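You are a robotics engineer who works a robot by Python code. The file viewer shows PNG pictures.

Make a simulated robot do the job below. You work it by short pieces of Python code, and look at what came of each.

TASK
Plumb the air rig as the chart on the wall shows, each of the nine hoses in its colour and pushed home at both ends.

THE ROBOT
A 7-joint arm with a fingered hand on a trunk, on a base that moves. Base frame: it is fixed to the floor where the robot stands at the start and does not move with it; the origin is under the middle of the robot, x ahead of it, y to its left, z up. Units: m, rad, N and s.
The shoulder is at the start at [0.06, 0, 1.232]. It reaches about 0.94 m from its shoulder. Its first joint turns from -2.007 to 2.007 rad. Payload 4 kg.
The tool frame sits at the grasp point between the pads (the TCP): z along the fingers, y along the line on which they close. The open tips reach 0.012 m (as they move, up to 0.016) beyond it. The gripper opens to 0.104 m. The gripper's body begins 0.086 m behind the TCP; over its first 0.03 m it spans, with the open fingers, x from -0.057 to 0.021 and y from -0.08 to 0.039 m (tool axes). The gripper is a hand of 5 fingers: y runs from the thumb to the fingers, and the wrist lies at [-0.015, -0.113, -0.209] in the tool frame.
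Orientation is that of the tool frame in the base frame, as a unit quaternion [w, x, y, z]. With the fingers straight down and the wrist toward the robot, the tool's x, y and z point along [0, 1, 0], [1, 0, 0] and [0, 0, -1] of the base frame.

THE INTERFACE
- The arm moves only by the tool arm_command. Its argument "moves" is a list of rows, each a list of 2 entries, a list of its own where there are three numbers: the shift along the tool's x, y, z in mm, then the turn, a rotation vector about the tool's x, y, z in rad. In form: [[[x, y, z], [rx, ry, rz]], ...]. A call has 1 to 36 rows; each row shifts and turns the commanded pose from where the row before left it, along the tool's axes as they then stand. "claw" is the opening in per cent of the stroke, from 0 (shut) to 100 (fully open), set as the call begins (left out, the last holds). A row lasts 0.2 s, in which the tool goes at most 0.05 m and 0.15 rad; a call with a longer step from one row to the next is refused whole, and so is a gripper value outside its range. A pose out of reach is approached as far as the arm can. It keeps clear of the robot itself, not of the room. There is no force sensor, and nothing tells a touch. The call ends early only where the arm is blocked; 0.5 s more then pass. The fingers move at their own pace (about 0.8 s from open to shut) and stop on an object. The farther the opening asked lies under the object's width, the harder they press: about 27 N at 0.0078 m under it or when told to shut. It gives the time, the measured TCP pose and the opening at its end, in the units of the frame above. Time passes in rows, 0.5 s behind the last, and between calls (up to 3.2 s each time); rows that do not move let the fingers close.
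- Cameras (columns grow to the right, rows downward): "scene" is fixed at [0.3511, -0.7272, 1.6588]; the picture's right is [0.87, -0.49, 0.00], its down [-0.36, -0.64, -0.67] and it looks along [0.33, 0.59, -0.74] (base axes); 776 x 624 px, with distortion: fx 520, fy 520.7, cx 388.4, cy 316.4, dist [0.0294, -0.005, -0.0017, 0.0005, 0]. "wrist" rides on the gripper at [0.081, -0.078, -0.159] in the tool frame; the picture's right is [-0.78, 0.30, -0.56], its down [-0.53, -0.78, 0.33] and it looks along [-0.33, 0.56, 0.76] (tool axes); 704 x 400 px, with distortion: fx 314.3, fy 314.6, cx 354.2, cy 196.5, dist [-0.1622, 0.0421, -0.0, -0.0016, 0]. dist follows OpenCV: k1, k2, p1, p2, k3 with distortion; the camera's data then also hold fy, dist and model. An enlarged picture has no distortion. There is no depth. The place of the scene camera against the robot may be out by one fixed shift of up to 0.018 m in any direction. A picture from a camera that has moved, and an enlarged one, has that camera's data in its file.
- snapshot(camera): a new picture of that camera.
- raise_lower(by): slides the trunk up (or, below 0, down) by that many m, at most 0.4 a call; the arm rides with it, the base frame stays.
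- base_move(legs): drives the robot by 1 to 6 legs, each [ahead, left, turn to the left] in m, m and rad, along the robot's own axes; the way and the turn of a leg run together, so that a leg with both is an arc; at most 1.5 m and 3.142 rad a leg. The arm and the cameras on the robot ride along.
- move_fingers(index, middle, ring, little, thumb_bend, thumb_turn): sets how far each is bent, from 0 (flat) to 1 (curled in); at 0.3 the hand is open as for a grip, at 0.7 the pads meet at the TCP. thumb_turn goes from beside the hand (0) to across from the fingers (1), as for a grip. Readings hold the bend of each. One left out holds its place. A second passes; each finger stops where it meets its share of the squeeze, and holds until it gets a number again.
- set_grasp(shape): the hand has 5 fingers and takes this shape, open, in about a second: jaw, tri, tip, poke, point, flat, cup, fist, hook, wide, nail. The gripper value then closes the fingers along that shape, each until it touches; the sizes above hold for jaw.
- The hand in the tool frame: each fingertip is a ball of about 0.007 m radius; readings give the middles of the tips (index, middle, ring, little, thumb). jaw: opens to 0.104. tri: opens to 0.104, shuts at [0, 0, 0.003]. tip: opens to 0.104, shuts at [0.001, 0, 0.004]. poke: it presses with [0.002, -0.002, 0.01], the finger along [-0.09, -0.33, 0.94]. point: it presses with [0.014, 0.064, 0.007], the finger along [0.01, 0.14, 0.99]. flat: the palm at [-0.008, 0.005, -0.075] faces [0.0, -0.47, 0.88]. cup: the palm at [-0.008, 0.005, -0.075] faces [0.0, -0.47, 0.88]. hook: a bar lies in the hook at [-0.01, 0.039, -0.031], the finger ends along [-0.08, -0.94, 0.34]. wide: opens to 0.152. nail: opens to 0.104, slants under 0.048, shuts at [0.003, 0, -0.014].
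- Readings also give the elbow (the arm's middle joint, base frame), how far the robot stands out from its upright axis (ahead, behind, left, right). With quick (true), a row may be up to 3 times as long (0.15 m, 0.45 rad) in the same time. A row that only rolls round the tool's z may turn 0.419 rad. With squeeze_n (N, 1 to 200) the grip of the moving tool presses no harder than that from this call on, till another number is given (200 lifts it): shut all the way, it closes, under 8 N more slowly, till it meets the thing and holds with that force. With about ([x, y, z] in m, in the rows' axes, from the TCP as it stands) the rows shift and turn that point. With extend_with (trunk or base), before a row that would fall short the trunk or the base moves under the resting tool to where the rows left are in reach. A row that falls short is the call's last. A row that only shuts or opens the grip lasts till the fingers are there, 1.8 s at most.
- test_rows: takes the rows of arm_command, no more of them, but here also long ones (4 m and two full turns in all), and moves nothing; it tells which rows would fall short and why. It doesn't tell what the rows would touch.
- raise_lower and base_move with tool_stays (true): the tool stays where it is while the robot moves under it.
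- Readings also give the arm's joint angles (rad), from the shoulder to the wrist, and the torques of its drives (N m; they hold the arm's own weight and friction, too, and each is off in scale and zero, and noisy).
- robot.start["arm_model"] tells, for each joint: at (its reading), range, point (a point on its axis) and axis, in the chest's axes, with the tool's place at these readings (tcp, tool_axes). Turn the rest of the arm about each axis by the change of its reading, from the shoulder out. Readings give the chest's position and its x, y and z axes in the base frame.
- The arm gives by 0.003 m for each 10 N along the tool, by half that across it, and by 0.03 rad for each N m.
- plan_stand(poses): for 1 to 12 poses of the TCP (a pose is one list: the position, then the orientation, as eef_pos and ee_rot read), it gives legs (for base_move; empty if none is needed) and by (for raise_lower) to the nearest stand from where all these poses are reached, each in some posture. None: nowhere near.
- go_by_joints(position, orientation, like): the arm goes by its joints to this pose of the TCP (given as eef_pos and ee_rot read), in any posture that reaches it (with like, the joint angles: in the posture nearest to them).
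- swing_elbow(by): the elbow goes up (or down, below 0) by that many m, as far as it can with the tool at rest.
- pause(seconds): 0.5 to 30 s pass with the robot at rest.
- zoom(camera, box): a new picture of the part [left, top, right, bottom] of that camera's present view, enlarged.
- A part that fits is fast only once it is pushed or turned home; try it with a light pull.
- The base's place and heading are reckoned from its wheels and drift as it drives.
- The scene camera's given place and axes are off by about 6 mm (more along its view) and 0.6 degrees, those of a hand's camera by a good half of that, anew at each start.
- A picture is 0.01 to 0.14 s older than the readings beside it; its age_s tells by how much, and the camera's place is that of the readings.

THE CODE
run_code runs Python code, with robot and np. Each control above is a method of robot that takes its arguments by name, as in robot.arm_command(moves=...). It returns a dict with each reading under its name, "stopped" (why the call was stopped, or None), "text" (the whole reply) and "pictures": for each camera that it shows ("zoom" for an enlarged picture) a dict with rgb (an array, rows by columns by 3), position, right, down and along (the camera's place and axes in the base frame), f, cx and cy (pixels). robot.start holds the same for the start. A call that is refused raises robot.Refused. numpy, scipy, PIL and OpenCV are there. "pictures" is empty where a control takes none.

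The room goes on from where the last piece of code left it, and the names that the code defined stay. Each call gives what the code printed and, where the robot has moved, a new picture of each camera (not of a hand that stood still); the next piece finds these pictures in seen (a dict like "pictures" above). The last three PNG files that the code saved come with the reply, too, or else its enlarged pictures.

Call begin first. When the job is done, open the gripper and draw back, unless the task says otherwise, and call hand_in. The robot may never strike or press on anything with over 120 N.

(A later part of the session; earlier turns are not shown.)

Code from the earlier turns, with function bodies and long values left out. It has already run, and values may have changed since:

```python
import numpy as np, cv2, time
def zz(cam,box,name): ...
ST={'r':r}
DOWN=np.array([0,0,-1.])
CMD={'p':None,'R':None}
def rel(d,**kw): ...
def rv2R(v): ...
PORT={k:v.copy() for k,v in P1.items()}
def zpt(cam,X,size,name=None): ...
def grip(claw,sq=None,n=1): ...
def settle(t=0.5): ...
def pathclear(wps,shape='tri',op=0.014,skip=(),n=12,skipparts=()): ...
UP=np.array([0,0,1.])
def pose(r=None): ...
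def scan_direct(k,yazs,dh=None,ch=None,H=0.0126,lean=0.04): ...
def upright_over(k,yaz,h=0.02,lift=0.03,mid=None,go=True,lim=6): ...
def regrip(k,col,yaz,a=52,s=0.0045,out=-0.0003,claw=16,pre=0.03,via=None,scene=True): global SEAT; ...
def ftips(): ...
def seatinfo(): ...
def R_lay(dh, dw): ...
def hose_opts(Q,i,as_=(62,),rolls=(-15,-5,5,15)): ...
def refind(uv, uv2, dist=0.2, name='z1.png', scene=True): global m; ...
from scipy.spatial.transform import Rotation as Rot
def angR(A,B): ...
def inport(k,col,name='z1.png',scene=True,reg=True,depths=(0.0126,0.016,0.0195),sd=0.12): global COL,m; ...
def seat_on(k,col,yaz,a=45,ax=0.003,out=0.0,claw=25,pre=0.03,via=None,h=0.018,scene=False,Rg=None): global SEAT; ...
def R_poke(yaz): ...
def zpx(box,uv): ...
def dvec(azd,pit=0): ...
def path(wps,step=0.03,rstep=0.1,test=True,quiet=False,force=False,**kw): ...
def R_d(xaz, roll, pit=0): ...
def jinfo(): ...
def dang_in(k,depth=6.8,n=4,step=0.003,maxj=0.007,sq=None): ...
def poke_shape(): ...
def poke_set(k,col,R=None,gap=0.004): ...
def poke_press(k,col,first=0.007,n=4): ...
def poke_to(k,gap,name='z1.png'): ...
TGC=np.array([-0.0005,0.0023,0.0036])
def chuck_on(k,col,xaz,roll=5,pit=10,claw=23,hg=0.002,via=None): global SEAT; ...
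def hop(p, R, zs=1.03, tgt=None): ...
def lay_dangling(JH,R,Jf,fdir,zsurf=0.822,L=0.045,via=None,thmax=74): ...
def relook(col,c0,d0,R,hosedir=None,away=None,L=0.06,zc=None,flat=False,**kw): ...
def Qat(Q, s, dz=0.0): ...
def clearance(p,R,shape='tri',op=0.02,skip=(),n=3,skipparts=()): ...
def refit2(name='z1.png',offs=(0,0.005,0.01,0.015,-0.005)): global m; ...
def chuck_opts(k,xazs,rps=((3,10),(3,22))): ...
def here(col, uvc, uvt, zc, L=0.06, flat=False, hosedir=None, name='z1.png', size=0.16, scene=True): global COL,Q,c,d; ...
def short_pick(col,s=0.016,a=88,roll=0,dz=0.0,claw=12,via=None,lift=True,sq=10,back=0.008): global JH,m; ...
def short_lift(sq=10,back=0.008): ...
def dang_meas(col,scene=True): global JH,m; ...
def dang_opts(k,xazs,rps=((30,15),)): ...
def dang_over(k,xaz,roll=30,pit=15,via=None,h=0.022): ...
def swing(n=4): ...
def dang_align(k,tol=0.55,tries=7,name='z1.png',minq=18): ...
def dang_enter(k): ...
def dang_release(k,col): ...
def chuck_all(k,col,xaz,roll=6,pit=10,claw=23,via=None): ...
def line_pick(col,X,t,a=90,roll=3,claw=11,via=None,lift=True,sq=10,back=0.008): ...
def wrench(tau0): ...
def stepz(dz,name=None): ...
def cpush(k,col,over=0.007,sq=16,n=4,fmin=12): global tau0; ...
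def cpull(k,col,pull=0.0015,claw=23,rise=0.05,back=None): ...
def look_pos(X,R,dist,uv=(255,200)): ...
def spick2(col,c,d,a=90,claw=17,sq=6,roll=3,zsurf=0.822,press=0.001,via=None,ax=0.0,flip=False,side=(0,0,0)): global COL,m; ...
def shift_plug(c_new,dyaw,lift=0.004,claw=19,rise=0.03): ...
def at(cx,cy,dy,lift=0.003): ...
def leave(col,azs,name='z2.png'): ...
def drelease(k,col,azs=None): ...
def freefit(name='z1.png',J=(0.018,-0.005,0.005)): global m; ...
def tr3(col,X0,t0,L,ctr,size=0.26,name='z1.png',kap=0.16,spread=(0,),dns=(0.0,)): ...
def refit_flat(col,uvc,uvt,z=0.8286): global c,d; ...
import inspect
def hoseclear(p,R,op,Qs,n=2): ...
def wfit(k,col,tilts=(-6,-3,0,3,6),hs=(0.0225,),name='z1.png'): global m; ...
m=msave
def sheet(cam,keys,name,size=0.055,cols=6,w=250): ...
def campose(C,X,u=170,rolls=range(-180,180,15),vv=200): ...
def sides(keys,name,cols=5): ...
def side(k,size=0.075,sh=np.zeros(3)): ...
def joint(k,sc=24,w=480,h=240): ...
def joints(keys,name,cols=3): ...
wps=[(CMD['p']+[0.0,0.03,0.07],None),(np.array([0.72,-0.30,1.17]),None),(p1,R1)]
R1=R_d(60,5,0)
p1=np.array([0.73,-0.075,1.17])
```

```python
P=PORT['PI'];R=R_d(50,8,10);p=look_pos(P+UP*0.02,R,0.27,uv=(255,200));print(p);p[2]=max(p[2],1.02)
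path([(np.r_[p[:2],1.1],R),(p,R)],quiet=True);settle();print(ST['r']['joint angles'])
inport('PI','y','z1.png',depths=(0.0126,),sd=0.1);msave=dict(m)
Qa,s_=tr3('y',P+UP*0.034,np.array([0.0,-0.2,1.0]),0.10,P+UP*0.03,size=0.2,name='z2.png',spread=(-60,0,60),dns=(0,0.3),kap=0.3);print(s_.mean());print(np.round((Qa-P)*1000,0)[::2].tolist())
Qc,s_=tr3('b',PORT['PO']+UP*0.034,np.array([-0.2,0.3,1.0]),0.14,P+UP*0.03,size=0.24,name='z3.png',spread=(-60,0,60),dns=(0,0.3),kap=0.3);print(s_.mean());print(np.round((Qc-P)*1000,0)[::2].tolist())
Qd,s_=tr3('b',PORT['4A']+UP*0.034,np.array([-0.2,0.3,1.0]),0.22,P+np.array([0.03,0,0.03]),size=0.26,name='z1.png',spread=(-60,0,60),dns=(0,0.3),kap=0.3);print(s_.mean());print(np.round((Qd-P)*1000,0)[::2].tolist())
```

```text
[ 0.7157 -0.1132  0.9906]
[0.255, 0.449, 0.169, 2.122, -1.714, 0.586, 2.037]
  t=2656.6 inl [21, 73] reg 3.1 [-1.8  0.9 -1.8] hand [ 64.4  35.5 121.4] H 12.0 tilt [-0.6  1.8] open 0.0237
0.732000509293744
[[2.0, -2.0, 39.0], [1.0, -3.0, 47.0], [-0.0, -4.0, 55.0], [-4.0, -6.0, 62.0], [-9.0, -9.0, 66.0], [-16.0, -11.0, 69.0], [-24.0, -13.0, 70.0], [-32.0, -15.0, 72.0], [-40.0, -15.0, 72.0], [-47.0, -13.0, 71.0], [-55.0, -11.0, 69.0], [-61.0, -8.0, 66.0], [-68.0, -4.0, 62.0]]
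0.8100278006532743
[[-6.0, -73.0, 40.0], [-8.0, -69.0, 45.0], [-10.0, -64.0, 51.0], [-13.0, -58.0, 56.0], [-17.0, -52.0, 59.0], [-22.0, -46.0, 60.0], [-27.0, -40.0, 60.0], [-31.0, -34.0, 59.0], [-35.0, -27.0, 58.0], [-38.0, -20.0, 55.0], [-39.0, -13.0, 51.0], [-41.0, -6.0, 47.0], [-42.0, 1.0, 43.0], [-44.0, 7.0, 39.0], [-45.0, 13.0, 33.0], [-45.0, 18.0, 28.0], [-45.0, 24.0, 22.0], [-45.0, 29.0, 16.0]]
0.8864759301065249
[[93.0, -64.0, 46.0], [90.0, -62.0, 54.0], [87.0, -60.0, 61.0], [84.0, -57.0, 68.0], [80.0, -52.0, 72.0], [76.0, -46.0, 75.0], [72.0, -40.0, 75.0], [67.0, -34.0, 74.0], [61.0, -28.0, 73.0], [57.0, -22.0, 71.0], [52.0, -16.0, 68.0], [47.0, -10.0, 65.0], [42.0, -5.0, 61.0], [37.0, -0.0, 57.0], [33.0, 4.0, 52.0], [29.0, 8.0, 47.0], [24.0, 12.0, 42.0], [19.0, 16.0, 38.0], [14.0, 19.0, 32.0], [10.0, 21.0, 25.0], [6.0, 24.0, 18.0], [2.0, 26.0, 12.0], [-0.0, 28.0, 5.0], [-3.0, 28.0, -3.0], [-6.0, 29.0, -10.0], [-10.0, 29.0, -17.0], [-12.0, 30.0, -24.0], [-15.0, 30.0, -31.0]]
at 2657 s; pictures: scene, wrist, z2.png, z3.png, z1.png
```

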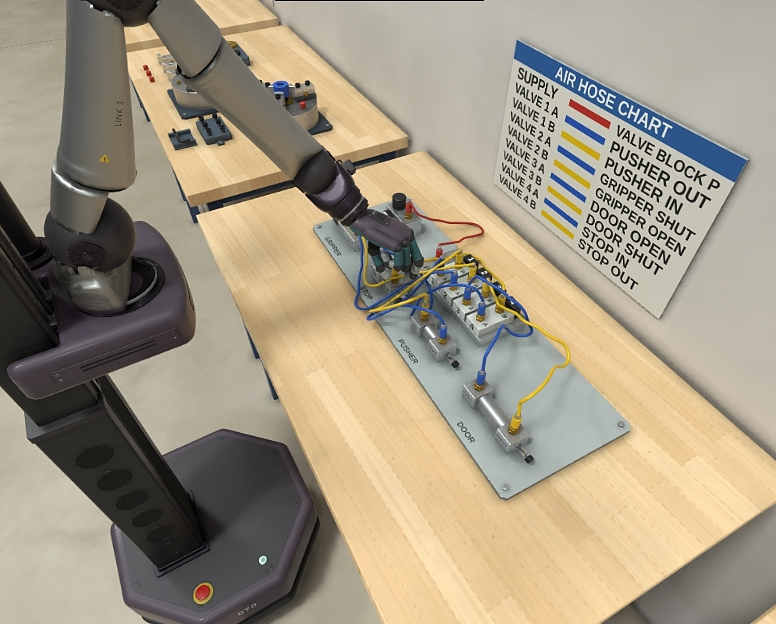

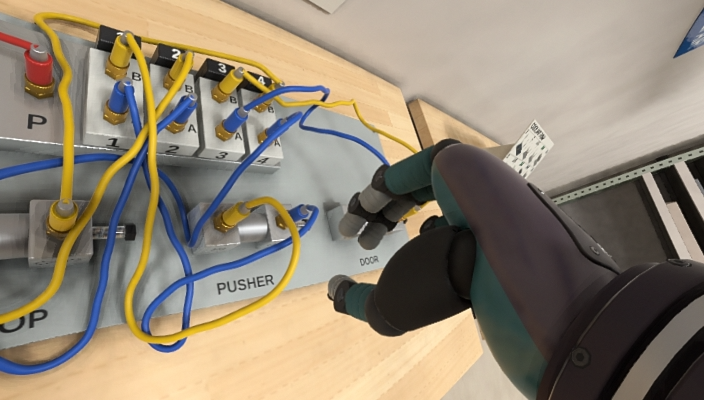

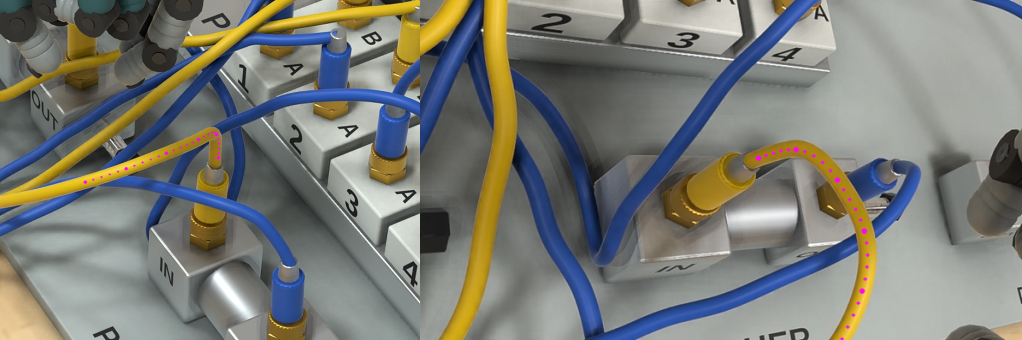

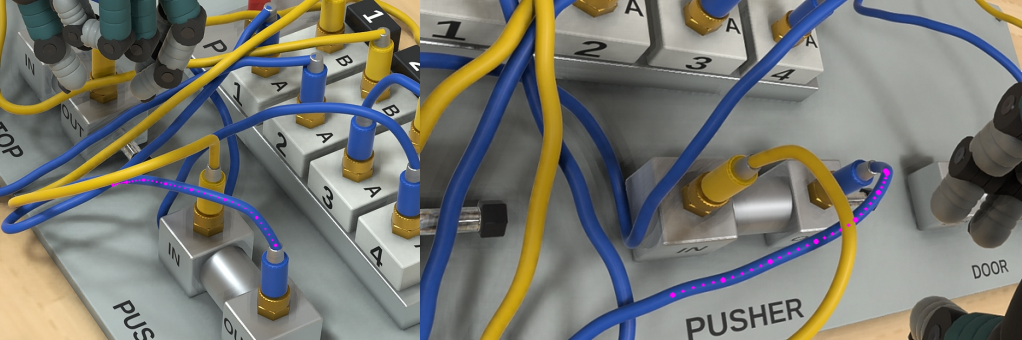

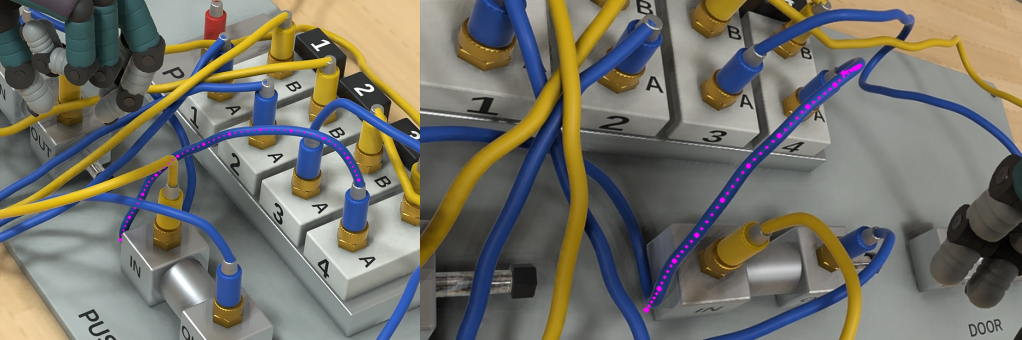

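```python
m=msave;m['h']=12.6
for xaz in (30,38,46):
    R=R_d(xaz,6,10);p=P+UP*0.0155-R@TGC
    print(xaz,clearance(p,R,op=0.023,n=1,skip=('PI',)),[min(hoseclear(p+UP*dz,R,0.023,{nm:Qq},1)[0] for dz in np.arange(0,0.06,0.004)) for nm,Qq in (('own',Qa),('PO',Qc),('4A',Qd))])
R=R_d(38,6,10)
chuck_on('PI','y',38,6,10,claw=22,hg=0.003,via=[(np.r_[P[:2],1.01],R)])
inport('PI','y','z3.png',sd=0.1,depths=(0.0126,))
cc=m['c'].copy();cc[:2]=0.4*cc[:2]+0.6*P[:2];cc[2]=P[2]+0.0126;e=cc+UP*0.003-(m['pt']+m['Rt']@TGC);print('   e',np.round(e*1000,1))
```

```text
30 [(21.0, 'ttip', 'push')] [(np.float64(-4.9), 'lpip', 'own'), (np.float64(2.5), 'lpip', 'PO'), (np.float64(3.2), 'ttip', '4A')]
38 [(21.0, 'ttip', 'push')] [(np.float64(-6.6), 'rdip', 'own'), (np.float64(2.7), 'lpip', 'PO'), (np.float64(0.4), 'ipip', '4A')]
46 [(21.0, 'ttip', 'push')] [(np.float64(-9.4), 'ldip', 'own'), (np.float64(3.6), 'lpip', 'PO'), (np.float64(-5.1), 'ipip', '4A')]
 clear [(20.4, 'ttip', 'push')] [(14.0, 'ttip', 'push')]
  t=2660.2 inl [54, 61] reg 2.5 [ 0.7  1.  -1.2] hand [ 5.5 -2.3 36.3] H 12.7 tilt [-1.2  1.4] open 0.0237
   e [ -0.6   0.9 -30.6]
at [ 0.7839 -0.1129  0.9061] err mm [ 1.  -3.2  4.8] rad [-0.007 -0.007  0.003] open 0.0237
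   e(kin) [-2.   1.2 -3.8]
at [ 0.782  -0.1125  0.9028] err mm [ 1.1 -4.   5.3] rad [-0.008 -0.01   0.003] open 0.0237
   e(kin) [ 0.1  0.9 -0.5]
  t=2663.5 inl [19, 51] reg 3.0 [-0.5 -0.1  0.1] hand [2.7 2.5 7.1] H 11.9 tilt [-4.7 -2.2] open 0.0237
   e [ 1.6  0.8 -0.3]
at 2664 s; pictures: scene, wrist, z1.png, z2.png, z3.png
```

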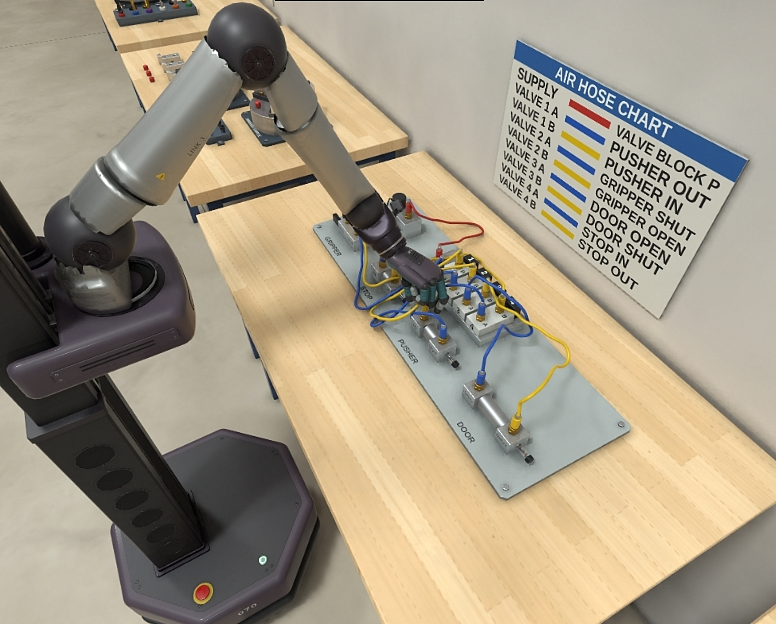

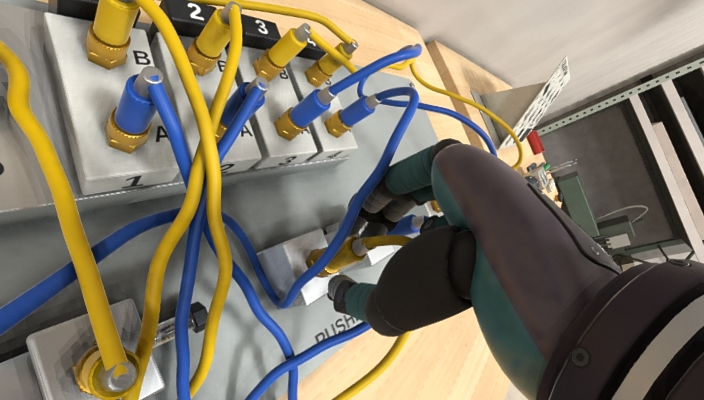

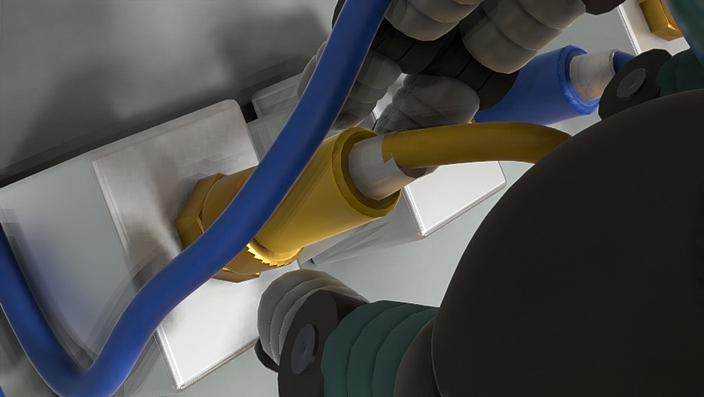

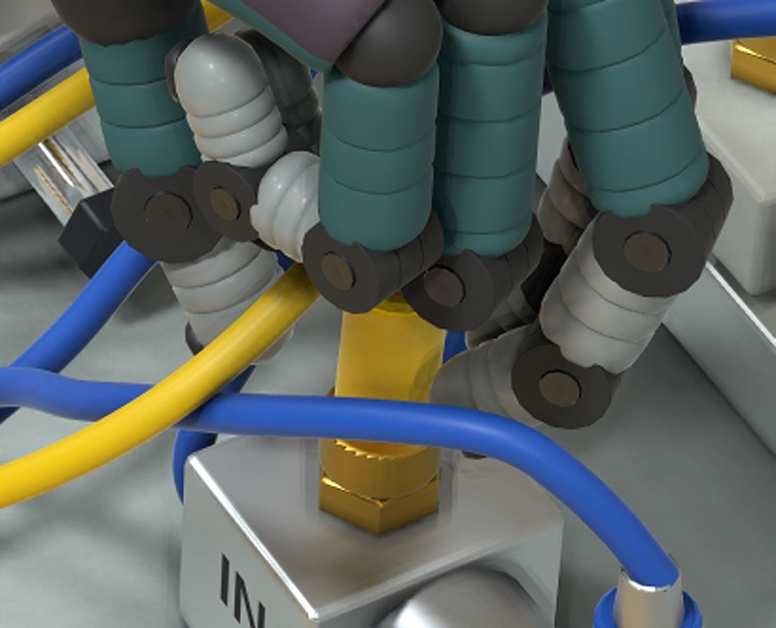

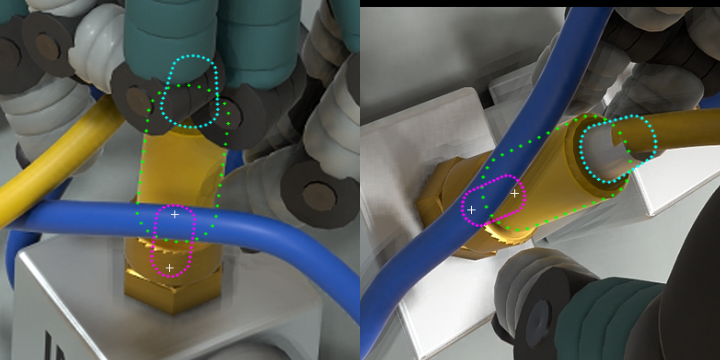

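```python
rel([0.0009,0.0005,0],test=False,quiet=True);settle()
tau0=np.array(ST['r']['joint torques']);z0=pose()[0][2]
grip(0,sq=15);print(ftips(),ST['r']['opening'],np.round(wrench(tau0),1))
for i in range(4):
    rel(DOWN*(0.005 if i==0 else 0.002),step=0.003,test=False,quiet=True);settle()
    F=wrench(tau0);print(i,'dz',round((pose()[0][2]-z0)*1000,1),'give',np.round((pose()[0]-CMD['p'])*1000,1),'F',np.round(F,1),ftips())
    if -F[2]>16 or ftips()[0][1]<4 or ftips()[1][1]<4: break
zpt('wrist',P+UP*0.015,0.09,'z1.png');
```

```text
at [ 0.782  -0.1123  0.9026] err mm [ 0.2 -4.3  5.1] rad [-0.007 -0.007  0.003] open 0.0237
[[9.8, 13.2, 4.4], [-9.4, 0.9, 0.6], [-0.7, -9.3, 1.6]] 0.0056 [ 3.3 -0.8 -0.6]
at [ 0.781  -0.1116  0.8994] err mm [-0.8 -3.5  6.9] rad [-0.01  -0.01   0.003] open 0.0062
0 dz -3.2 give [-0.7 -3.5  6.8] F [ 3.7 -0.7 -6.3] [[10.3, 12.7, 3.5], [-9.4, 0.9, 0.6], [-0.8, -8.3, 2.2]]
at 2668 s; pictures: scene, wrist, z1.png
```

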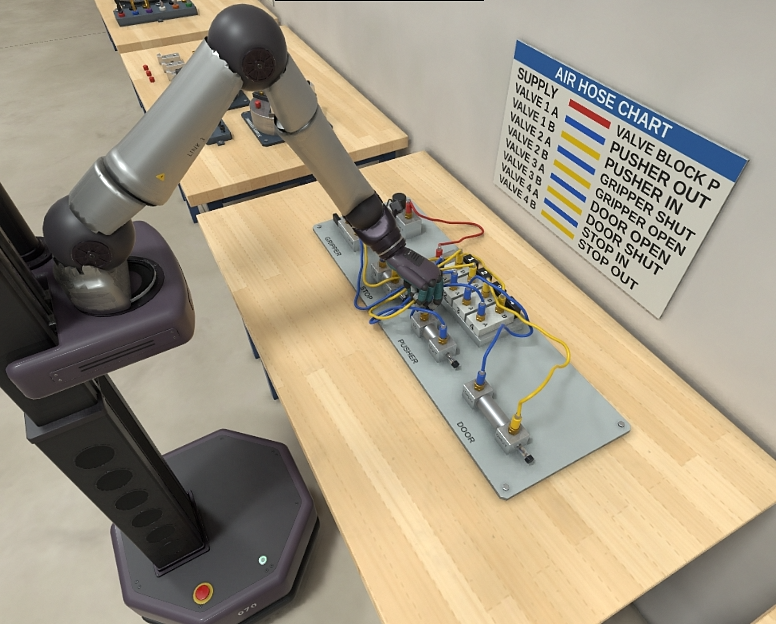

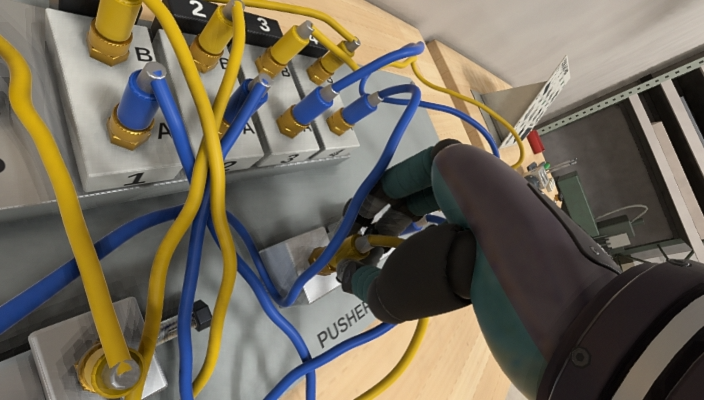

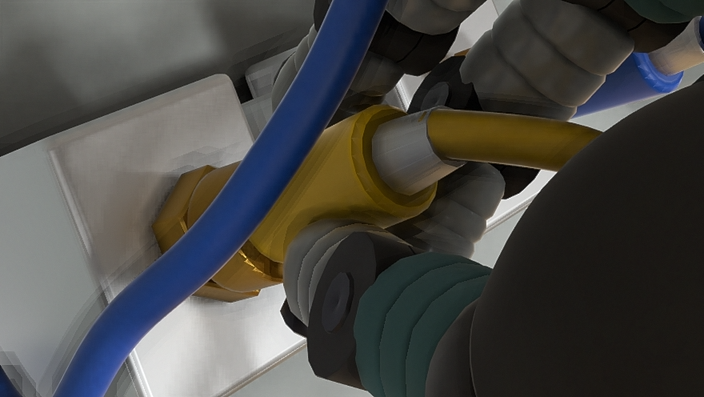

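```python
rel(UP*0.002,step=0.003,test=False,quiet=True);grip(22)
xt=CMD['R'][:,0]*[1,1,0];xt/=np.linalg.norm(xt)
rel(xt*0.003+UP*0.005,step=0.003,test=False,quiet=True);settle()
inport('PI','y','z3.png',sd=0.03,depths=(0.0126,))
cc=P+UP*0.0126;e=cc+UP*0.003-(m['pt']+m['Rt']@TGC);print('   e',np.round(e*1000,1),'tool',np.round(m['Rt'].T@e*1000,1),(pose()[0]-P)*1000)
zpt('wrist',P+UP*0.015,0.09,'z1.png');
```

```text
at [ 0.7811 -0.1116  0.8995] err mm [-0.7 -3.5  5. ] rad [-0.008 -0.01   0.003] open 0.0062
at [ 0.7857 -0.1094  0.9033] err mm [ 1.5 -3.3  3.8] rad [-0.006 -0.009  0.005] open 0.023
  t=2670.9 inl [39, 62] reg 2.4 [ 0.8  0.4 -0.4] hand [-0.1  3.2  8.8] H 13.3 tilt [-4.2 -2.3] open 0.023
   e [-0.8 -2.1 -2.7] tool [-1.4  0.8  3.1] [ 1.8388  4.0018 21.0256]
at 2671 s; pictures: scene, wrist, z3.png, z1.png
```

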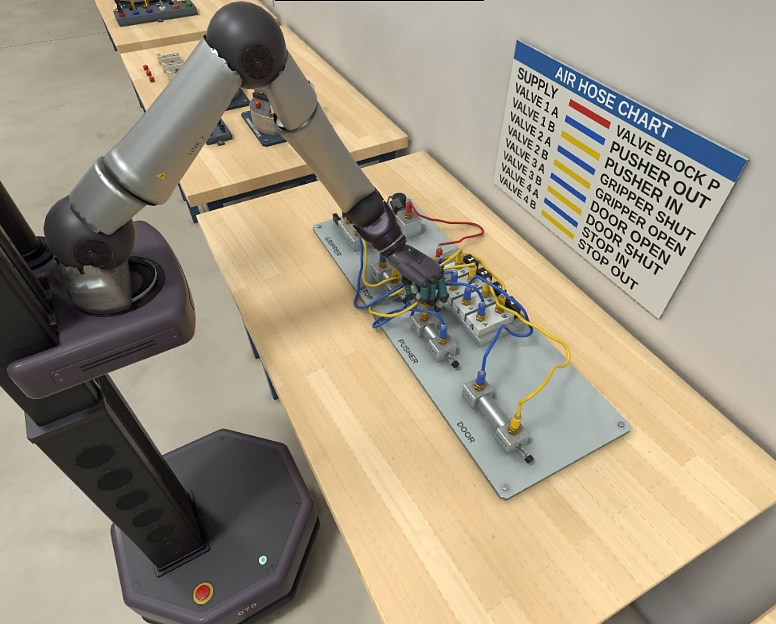

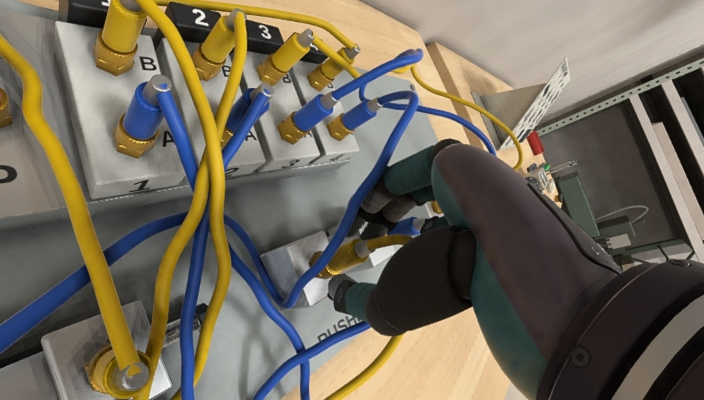

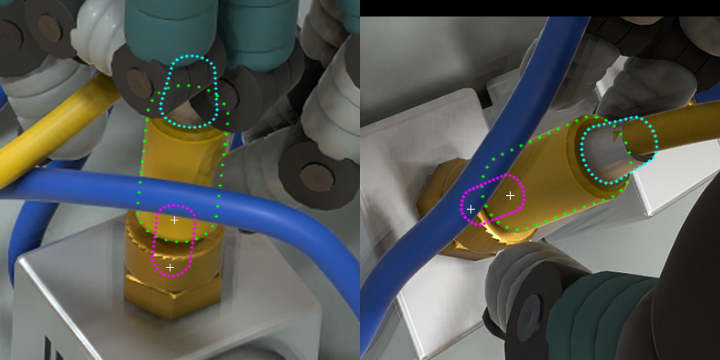

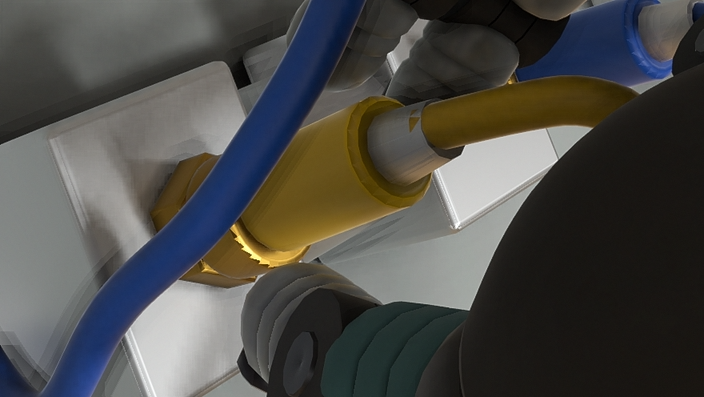

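```python
rel([0,-0.0005,-0.0025],step=0.003,test=False,quiet=True);settle()
tau0=np.array(ST['r']['joint torques']);z0=pose()[0][2]
grip(0,sq=15);print(ftips(),ST['r']['opening'],np.round(wrench(tau0),1))
if ftips()[0][1]>5 and ftips()[1][1]>5:
  for i in range(5):
    rel(DOWN*(0.005 if i==0 else 0.002),step=0.003,test=False,quiet=True);settle()
    F=wrench(tau0);print(i,'dz',round((pose()[0][2]-z0)*1000,1),'give',np.round((pose()[0]-CMD['p'])*1000,1),'F',np.round(F,1),ftips())
    if -F[2]>16 or ftips()[0][1]<4 or ftips()[1][1]<4: break
zpt('wrist',P+UP*0.015,0.09,'z1.png');
```

```text
at [ 0.7846 -0.1097  0.9011] err mm [ 0.4 -3.1  4.1] rad [-0.007 -0.007  0.005] open 0.023
[[9.4, 9.3, 3.8], [-7.9, 8.4, 2.8], [-0.5, -10.7, 3.2]] 0.005 [0.1 0.3 0.8]
at [ 0.7851 -0.1111  0.8999] err mm [ 0.9 -4.5  7.9] rad [-0.009 -0.012  0.002] open 0.0052
0 dz -1.2 give [ 0.9 -4.5  7.8] F [ 1.8  0.8 -7.4] [[9.4, 9.3, 3.8], [-7.9, 8.4, 2.8], [-0.5, -10.7, 3.2]]
at [ 0.7852 -0.1111  0.8996] err mm [ 1.  -4.5  9.6] rad [-0.009 -0.012  0.002] open 0.0053
1 dz -1.4 give [ 1.  -4.5  9.6] F [ 2.2  0.8 -9.7] [[9.4, 9.3, 3.8], [-7.9, 8.4, 2.8], [-0.5, -10.7, 3.2]]
at [ 0.7853 -0.11    0.899 ] err mm [ 1.1 -3.4 11. ] rad [-0.009 -0.012  0.002] open 0.0056
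2 dz -2.1 give [ 1.1 -3.4 10.9] F [  2.6   0.9 -13.1] [[9.0, 8.5, 4.7], [-7.9, 8.4, 2.8], [-0.1, -11.2, 2.1]]
at [ 0.7854 -0.11    0.8987] err mm [ 1.2 -3.4 12.7] rad [-0.013 -0.014  0.002] open 0.0057
3 dz -2.4 give [ 1.2 -3.4 12.6] F [  3.5   0.4 -16.3] [[9.0, 8.5, 4.7], [-7.9, 8.4, 2.8], [-0.8, -10.0, 1.7]]
at 2677 s; pictures: scene, wrist, z1.png
```

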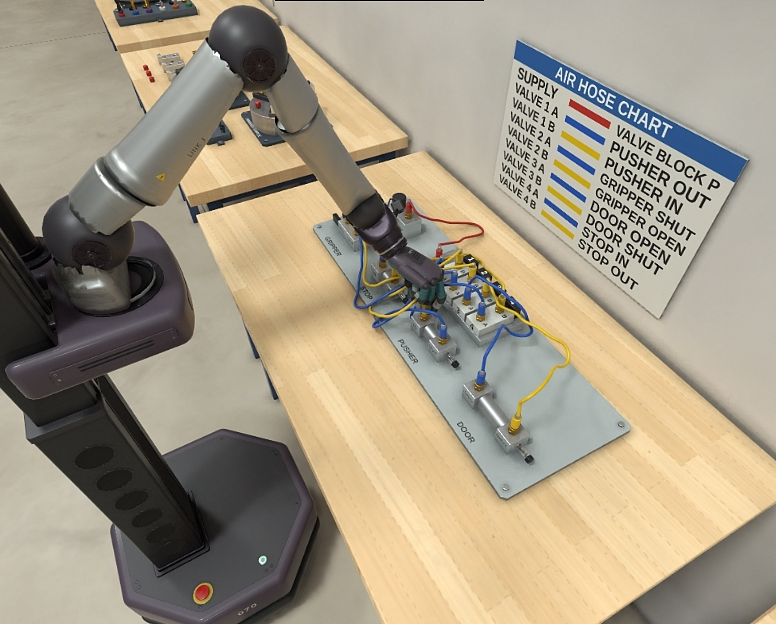

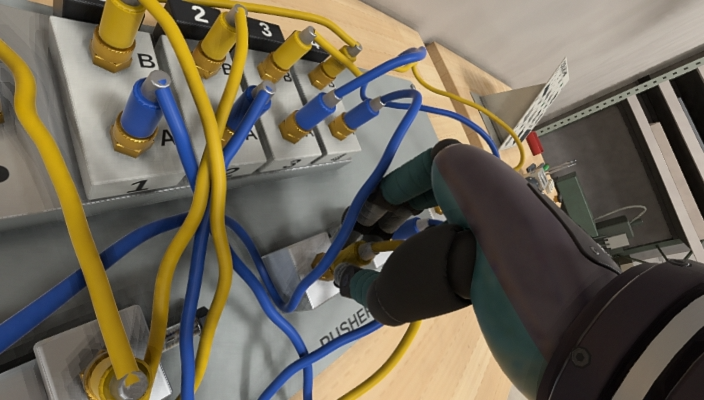

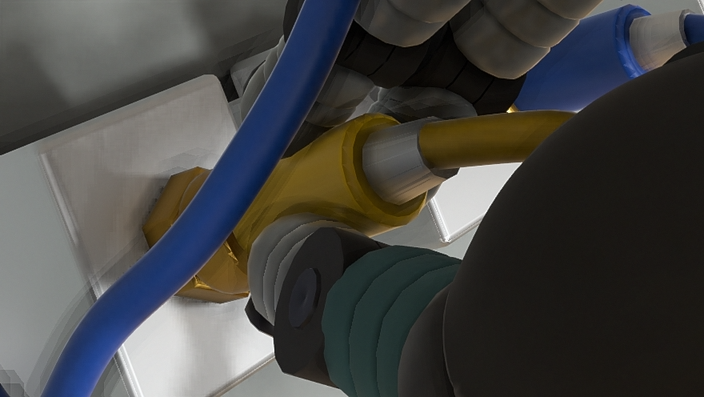

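```python
rel(UP*0.005,step=0.003,test=False,quiet=True);grip(22)
rel(UP*0.05,step=0.005,test=False,quiet=True);settle();zz('scene',(350,220,530,365),'z1.png')
rel(UP*0.05,step=0.008,test=False,quiet=True);settle();zz('scene',(350,220,530,365),'z2.png');
inport('PI','y','z3.png',sd=0.1,depths=(0.0126,));
```

```text
at [ 0.7851 -0.11    0.8989] err mm [ 0.9 -3.4  7.9] rad [-0.01  -0.01   0.003] open 0.0057
  t=2684.4 inl [61, 31] reg 3.1 [ 0.4  1.3 -1.6] hand [13.8 -5.1 94.2] H 13.1 tilt [-1.7 -0.8] open 0.0261
at 2684 s; pictures: scene, wrist, z1.png, z2.png, z3.png
```

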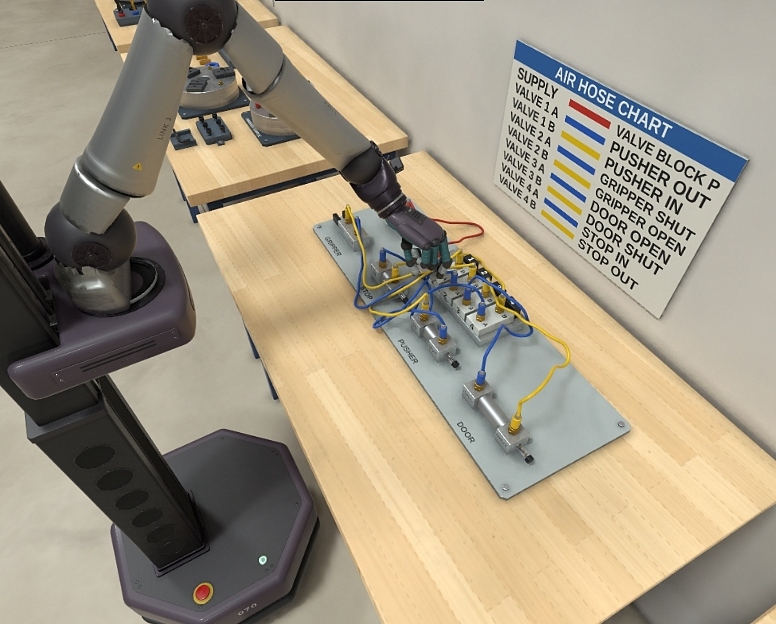

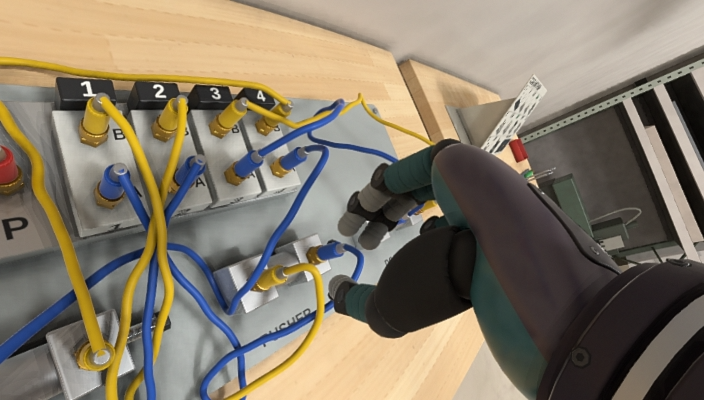

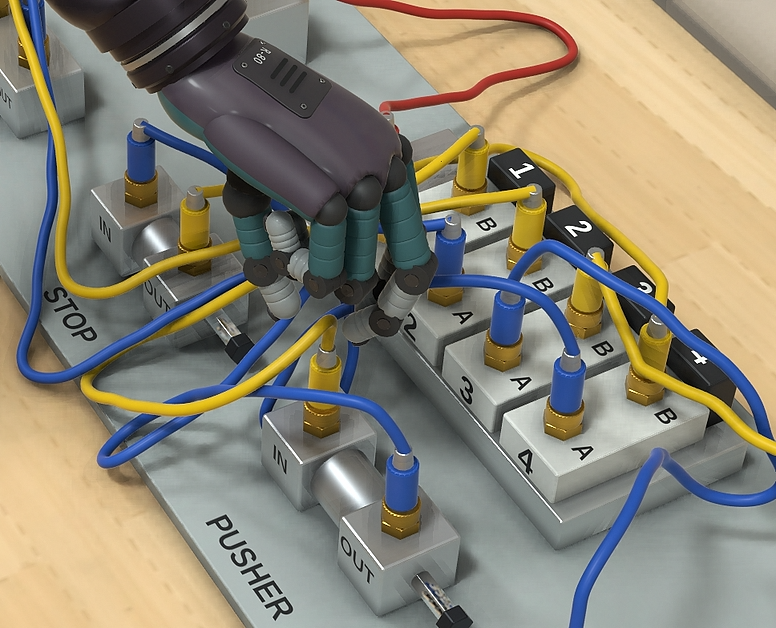

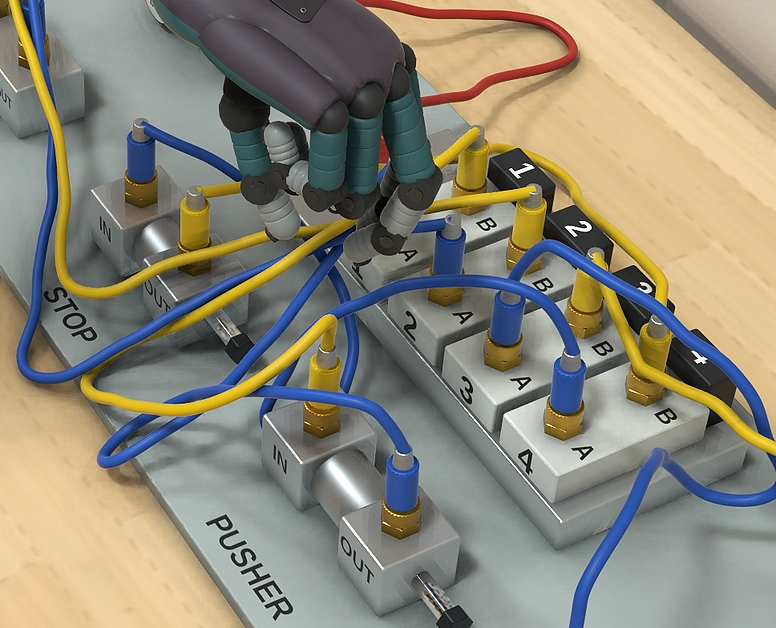

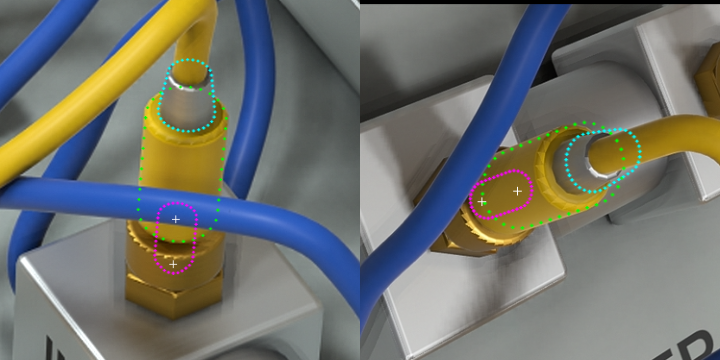

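```python
oo=campose((0.55,-0.36,0.912),(0.82,-0.17,0.885),rolls=(-40,-20,0),u=150)
for o in oo: print(o[:4],o[4],o[6])
o=[x for x in oo if x[0]==-20] or oo
pB,RB=o[0][4],o[0][5]
wps=[(np.array([0.77,-0.16,1.10]),None),(np.array([0.76,-0.22,1.17]),R_d(60,10,0)),(np.array([0.72,-0.30,1.17]),RB),(np.r_[pB[:2],1.06],RB),(pB,RB,0.012)];print(pathclear(wps))
path(wps,quiet=True);settle();print(ST['r']['joint angles'],ST['r']['elbow'])
joints(['PI','PO','DO','4A','4B','3A','3B','2A','2B','1A','1B','SO'],'z1.png')
```

```text
(-20, 0.35, array([1.38, 1.32, 0.44, 1.34, 0.92, 1.66, 2.41]), np.float64(0.061)) [ 0.6851 -0.2618  1.0068] [ 0.34 -0.3   1.28]
[(50.9, 'ttip', 'PIhose', 0.08), (158.1, 'itip', 'POhose', 0.08), (211.8, 'cam', 'DShose', 1.0), (114.0, 'cam', 'table', 1.0), (60.8, 'cam', 'table', 1.0)]
[1.244, 1.267, 0.229, 1.344, -2.053, -1.772, -0.819] [0.3844, -0.2869, 1.292]
at 2695 s; pictures: scene, wrist, z1.png
```

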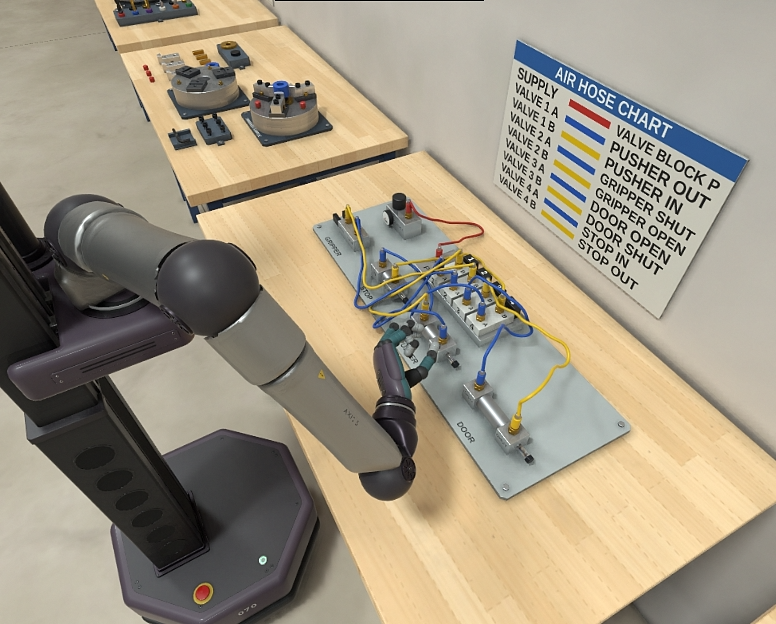

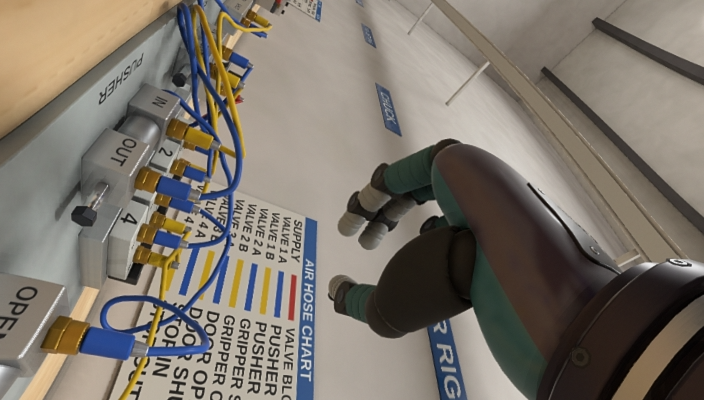

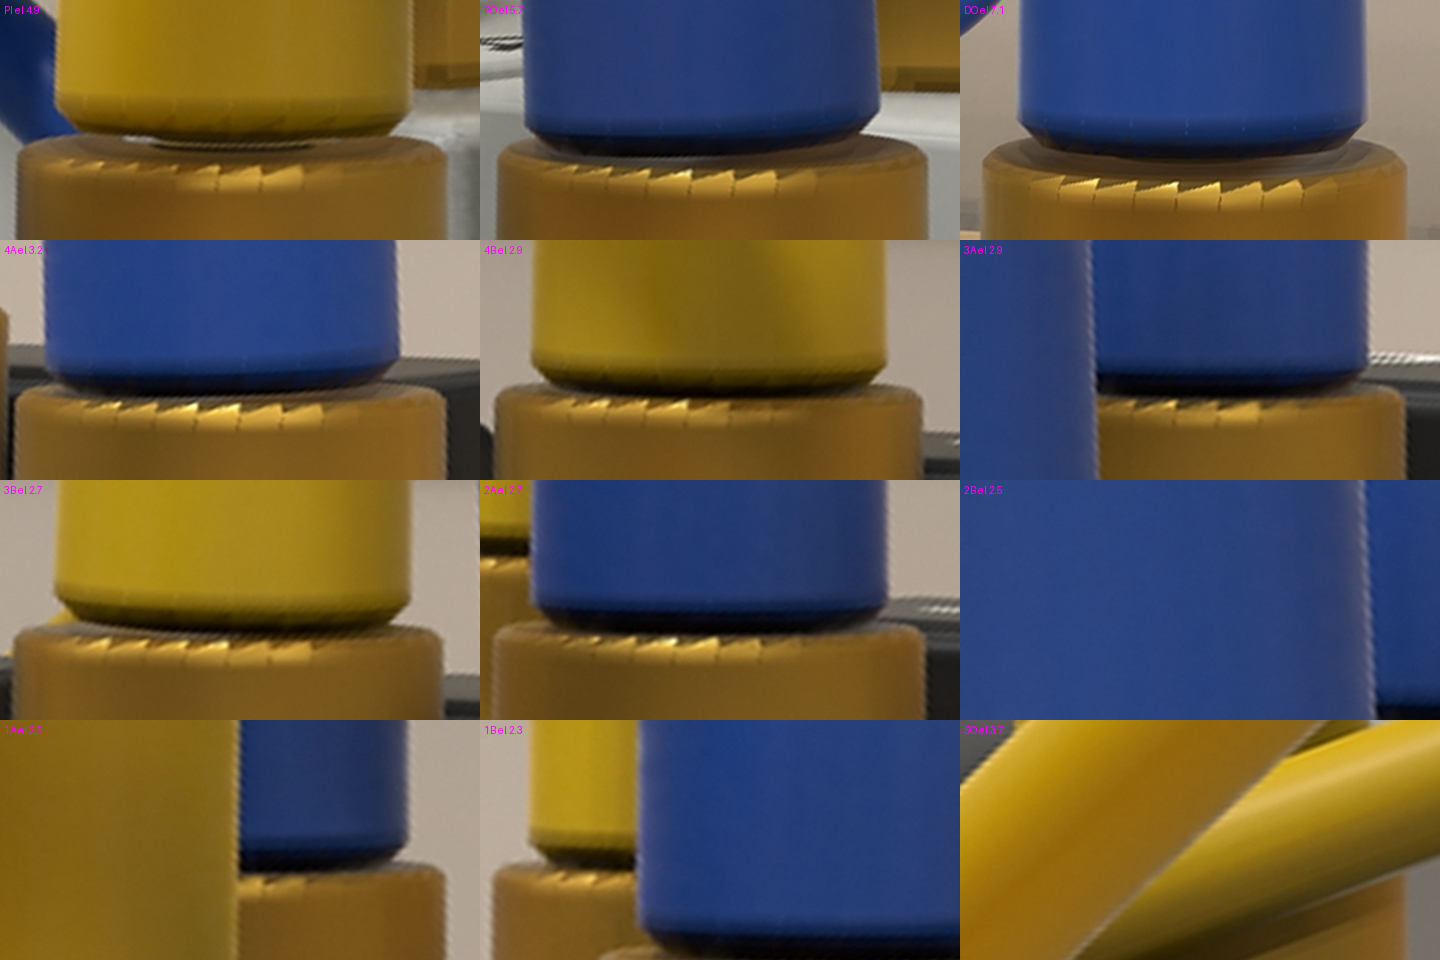

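```python
oo=campose((0.56,0.17,0.912),(0.82,0.0,0.885),rolls=(-20,0,20),u=150)
for o in oo: print(o[:4],o[4],o[6])
oo2=campose((0.56,0.28,0.912),(0.82,0.07,0.885),rolls=(-20,0,20),u=150)
for o in oo2: print(o[:4],o[4],o[6])
o=[x for x in oo2 if x[0]==0] or oo2
pA,RA=o[0][4],o[0][5]
Rm_=rv2R(Rot.from_matrix(RA@CMD['R'].T).as_rotvec()*0.5)@CMD['R']
wps=[(np.r_[CMD['p'][:2],1.07],None),(np.array([0.78,-0.24,1.17]),None),(np.array([0.86,-0.06,1.19]),Rm_),(np.r_[pA[:2]+[0.07,-0.02],1.17],RA),(np.r_[pA[:2],1.08],RA),(pA,RA,0.012)];print(pathclear(wps))
path(wps,quiet=True);settle();print(ST['r']['joint angles'],ST['r']['elbow'])
joints(['PI','PO','SO','SI','GS','GO','SUP','P','1A','1B','2A','2B'],'z1.png')
```

```text
(-20, 0.45, array([-1.33,  1.33, -0.62,  2.2 ,  1.27, -1.18, -0.94]), np.float64(0.061)) [0.7016 0.0805 1.0059] [0.36 0.36 1.27]
(-20, 0.01, array([-1.95,  1.81, -1.11,  1.97, -0.65,  0.49,  1.27]), np.float64(0.061)) [0.6915 0.1772 1.0069] [0.15 0.34 1.1 ]
(0, 0.17, array([-1.78,  1.56, -0.84,  2.01, -1.07,  0.88,  1.97]), np.float64(0.061)) [0.6678 0.1486 1.0013] [0.2  0.37 1.19]
[(66.0, 'cam', 'table', 0.08), (132.3, 'cam', 'table', 0.08), (153.5, 'cam', 'PIhose', 0.83), (171.0, 'cam', 'SOtop', 0.08), (139.2, 'cam', 'table', 1.0), (60.5, 'cam', 'table', 1.0)]
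[-0.817, 1.157, 0.091, 2.021, 1.326, -1.887, -1.03] [0.4951, 0.2635, 1.3274]
at 2704 s; pictures: scene, wrist, z1.png
```

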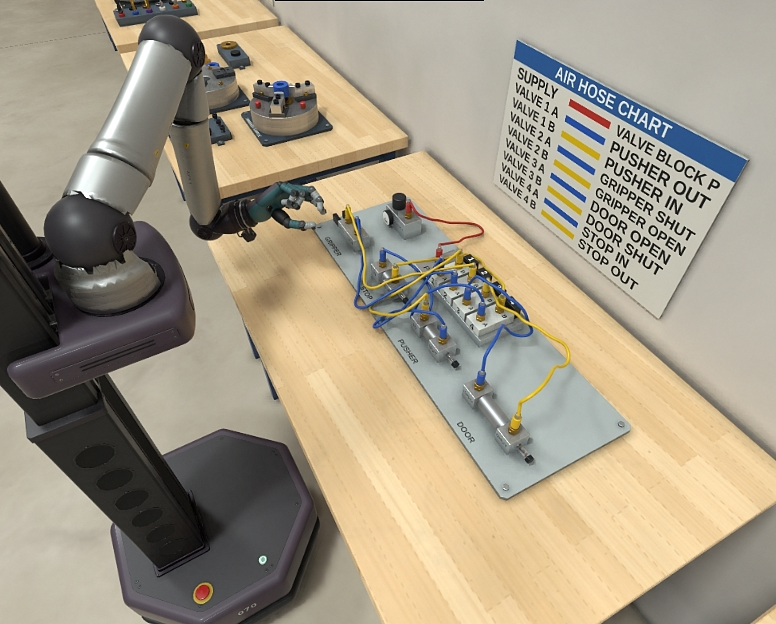

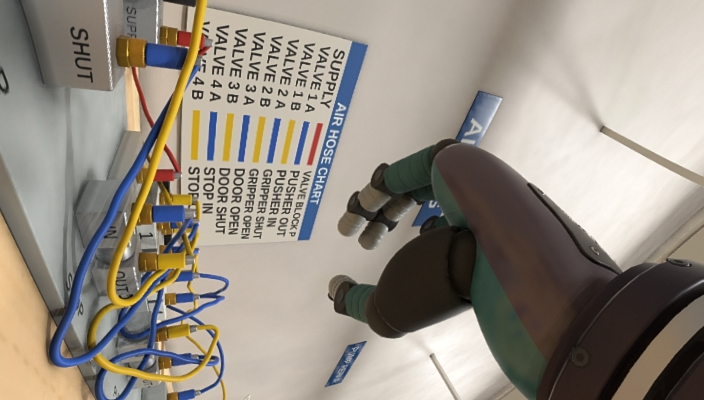

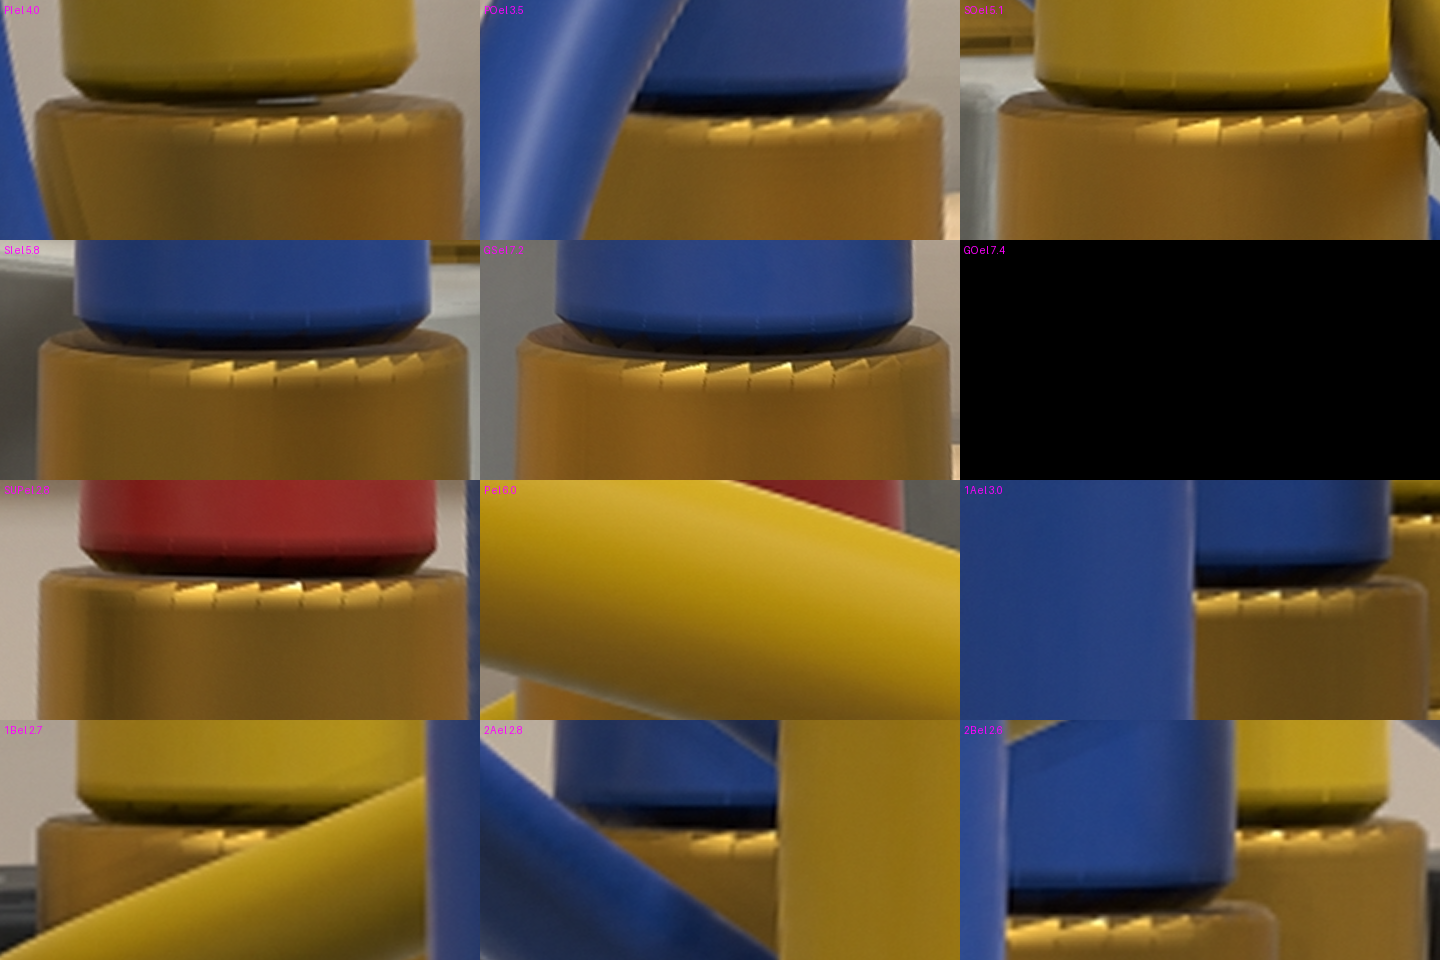

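```python
P=PORT['PI'];R=R_d(38,6,10)
wps=[(np.r_[CMD['p'][:2]+[0.02,0],1.08],None),(np.array([0.74,0.12,1.17]),None),(np.array([0.77,-0.04,1.15]),R),(np.r_[P[:2],1.03],R)];print(pathclear(wps))
path(wps,quiet=True);settle();print(ST['r']['joint angles'])
inport('PI','y',None,depths=(0.0126,),sd=0.1);m['h']=12.6;m['c']=P+np.array([0.0008,0.0006,0.0126])
chuck_on('PI','y',38,6,10,claw=22,hg=0.004)
inport('PI','y','z3.png',sd=0.06,depths=(0.0126,))
cc=P+np.array([0.0007,0.0005,0.0126]);e=cc+UP*0.003-(m['pt']+m['Rt']@TGC);print('   e',np.round(e*1000,1),'tool',np.round(m['Rt'].T@e*1000,1),(pose()[0]-P)*1000,(m['pt']-P)*1000)
```

```text
[(67.1, 'cam', 'table', 0.08), (146.7, 'cam', 'table', 0.08), (210.2, 'cam', 'GOtop', 0.08), (80.1, 'ttip', 'PIhose', 1.0)]
at [ 0.7846 -0.1173  1.0321] err mm [ 0.9 -3.9  2.1] rad [-0.001 -0.008 -0.004] open 0.0261
[-0.082, 0.6, -0.182, 1.785, 2.053, -0.627, -1.471]
  t=2710.4 inl [48, 47] reg 3.6 [ 0.  -0.1  0.1] hand [ 25.4 -17.8 132.1] H 12.5 tilt [-1.8 -1.7] open 0.0261
 clear [(22.0, 'ttip', 'push')] [(15.6, 'ttip', 'push')]
at [ 0.7831 -0.1117  0.9345] err mm [ 0.6 -4.2  2.8] rad [-0.002 -0.008 -0.002] open 0.0261
  t=2713.6 inl [68, 58] reg 2.4 [ 0.1  0.9 -1.1] hand [ 6.6 -1.8 38.4] H 12.9 tilt [-2.6 -1.8] open 0.0261
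   e [ -0.    0.3 -31.7]
at [ 0.7831 -0.1096  0.9038] err mm [ 0.6 -2.4  3.8] rad [-0.003 -0.008 -0.004] open 0.0261
   e(kin) [-0.1 -2.2 -0.7]
at [ 0.7841 -0.1103  0.9029] err mm [ 1.7 -0.9  3.6] rad [-0.002 -0.008 -0.002] open 0.0261
   e(kin) [-0.9 -1.4 -0. ]
  t=2717.0 inl [30, 57] reg 2.7 [ 0.9  0.7 -0.8] hand [1.2 1.2 6.9] H 11.9 tilt [-2.5 -1.6] open 0.0261
   e [0.5 1.5 0.1] tool [ 1.3 -0.9 -0.4] [ 0.1403  3.2981 20.4256] [-0.5648  1.7464 18.7185]
at 2717 s; pictures: scene, wrist, z1.png, z2.png, z3.png
```

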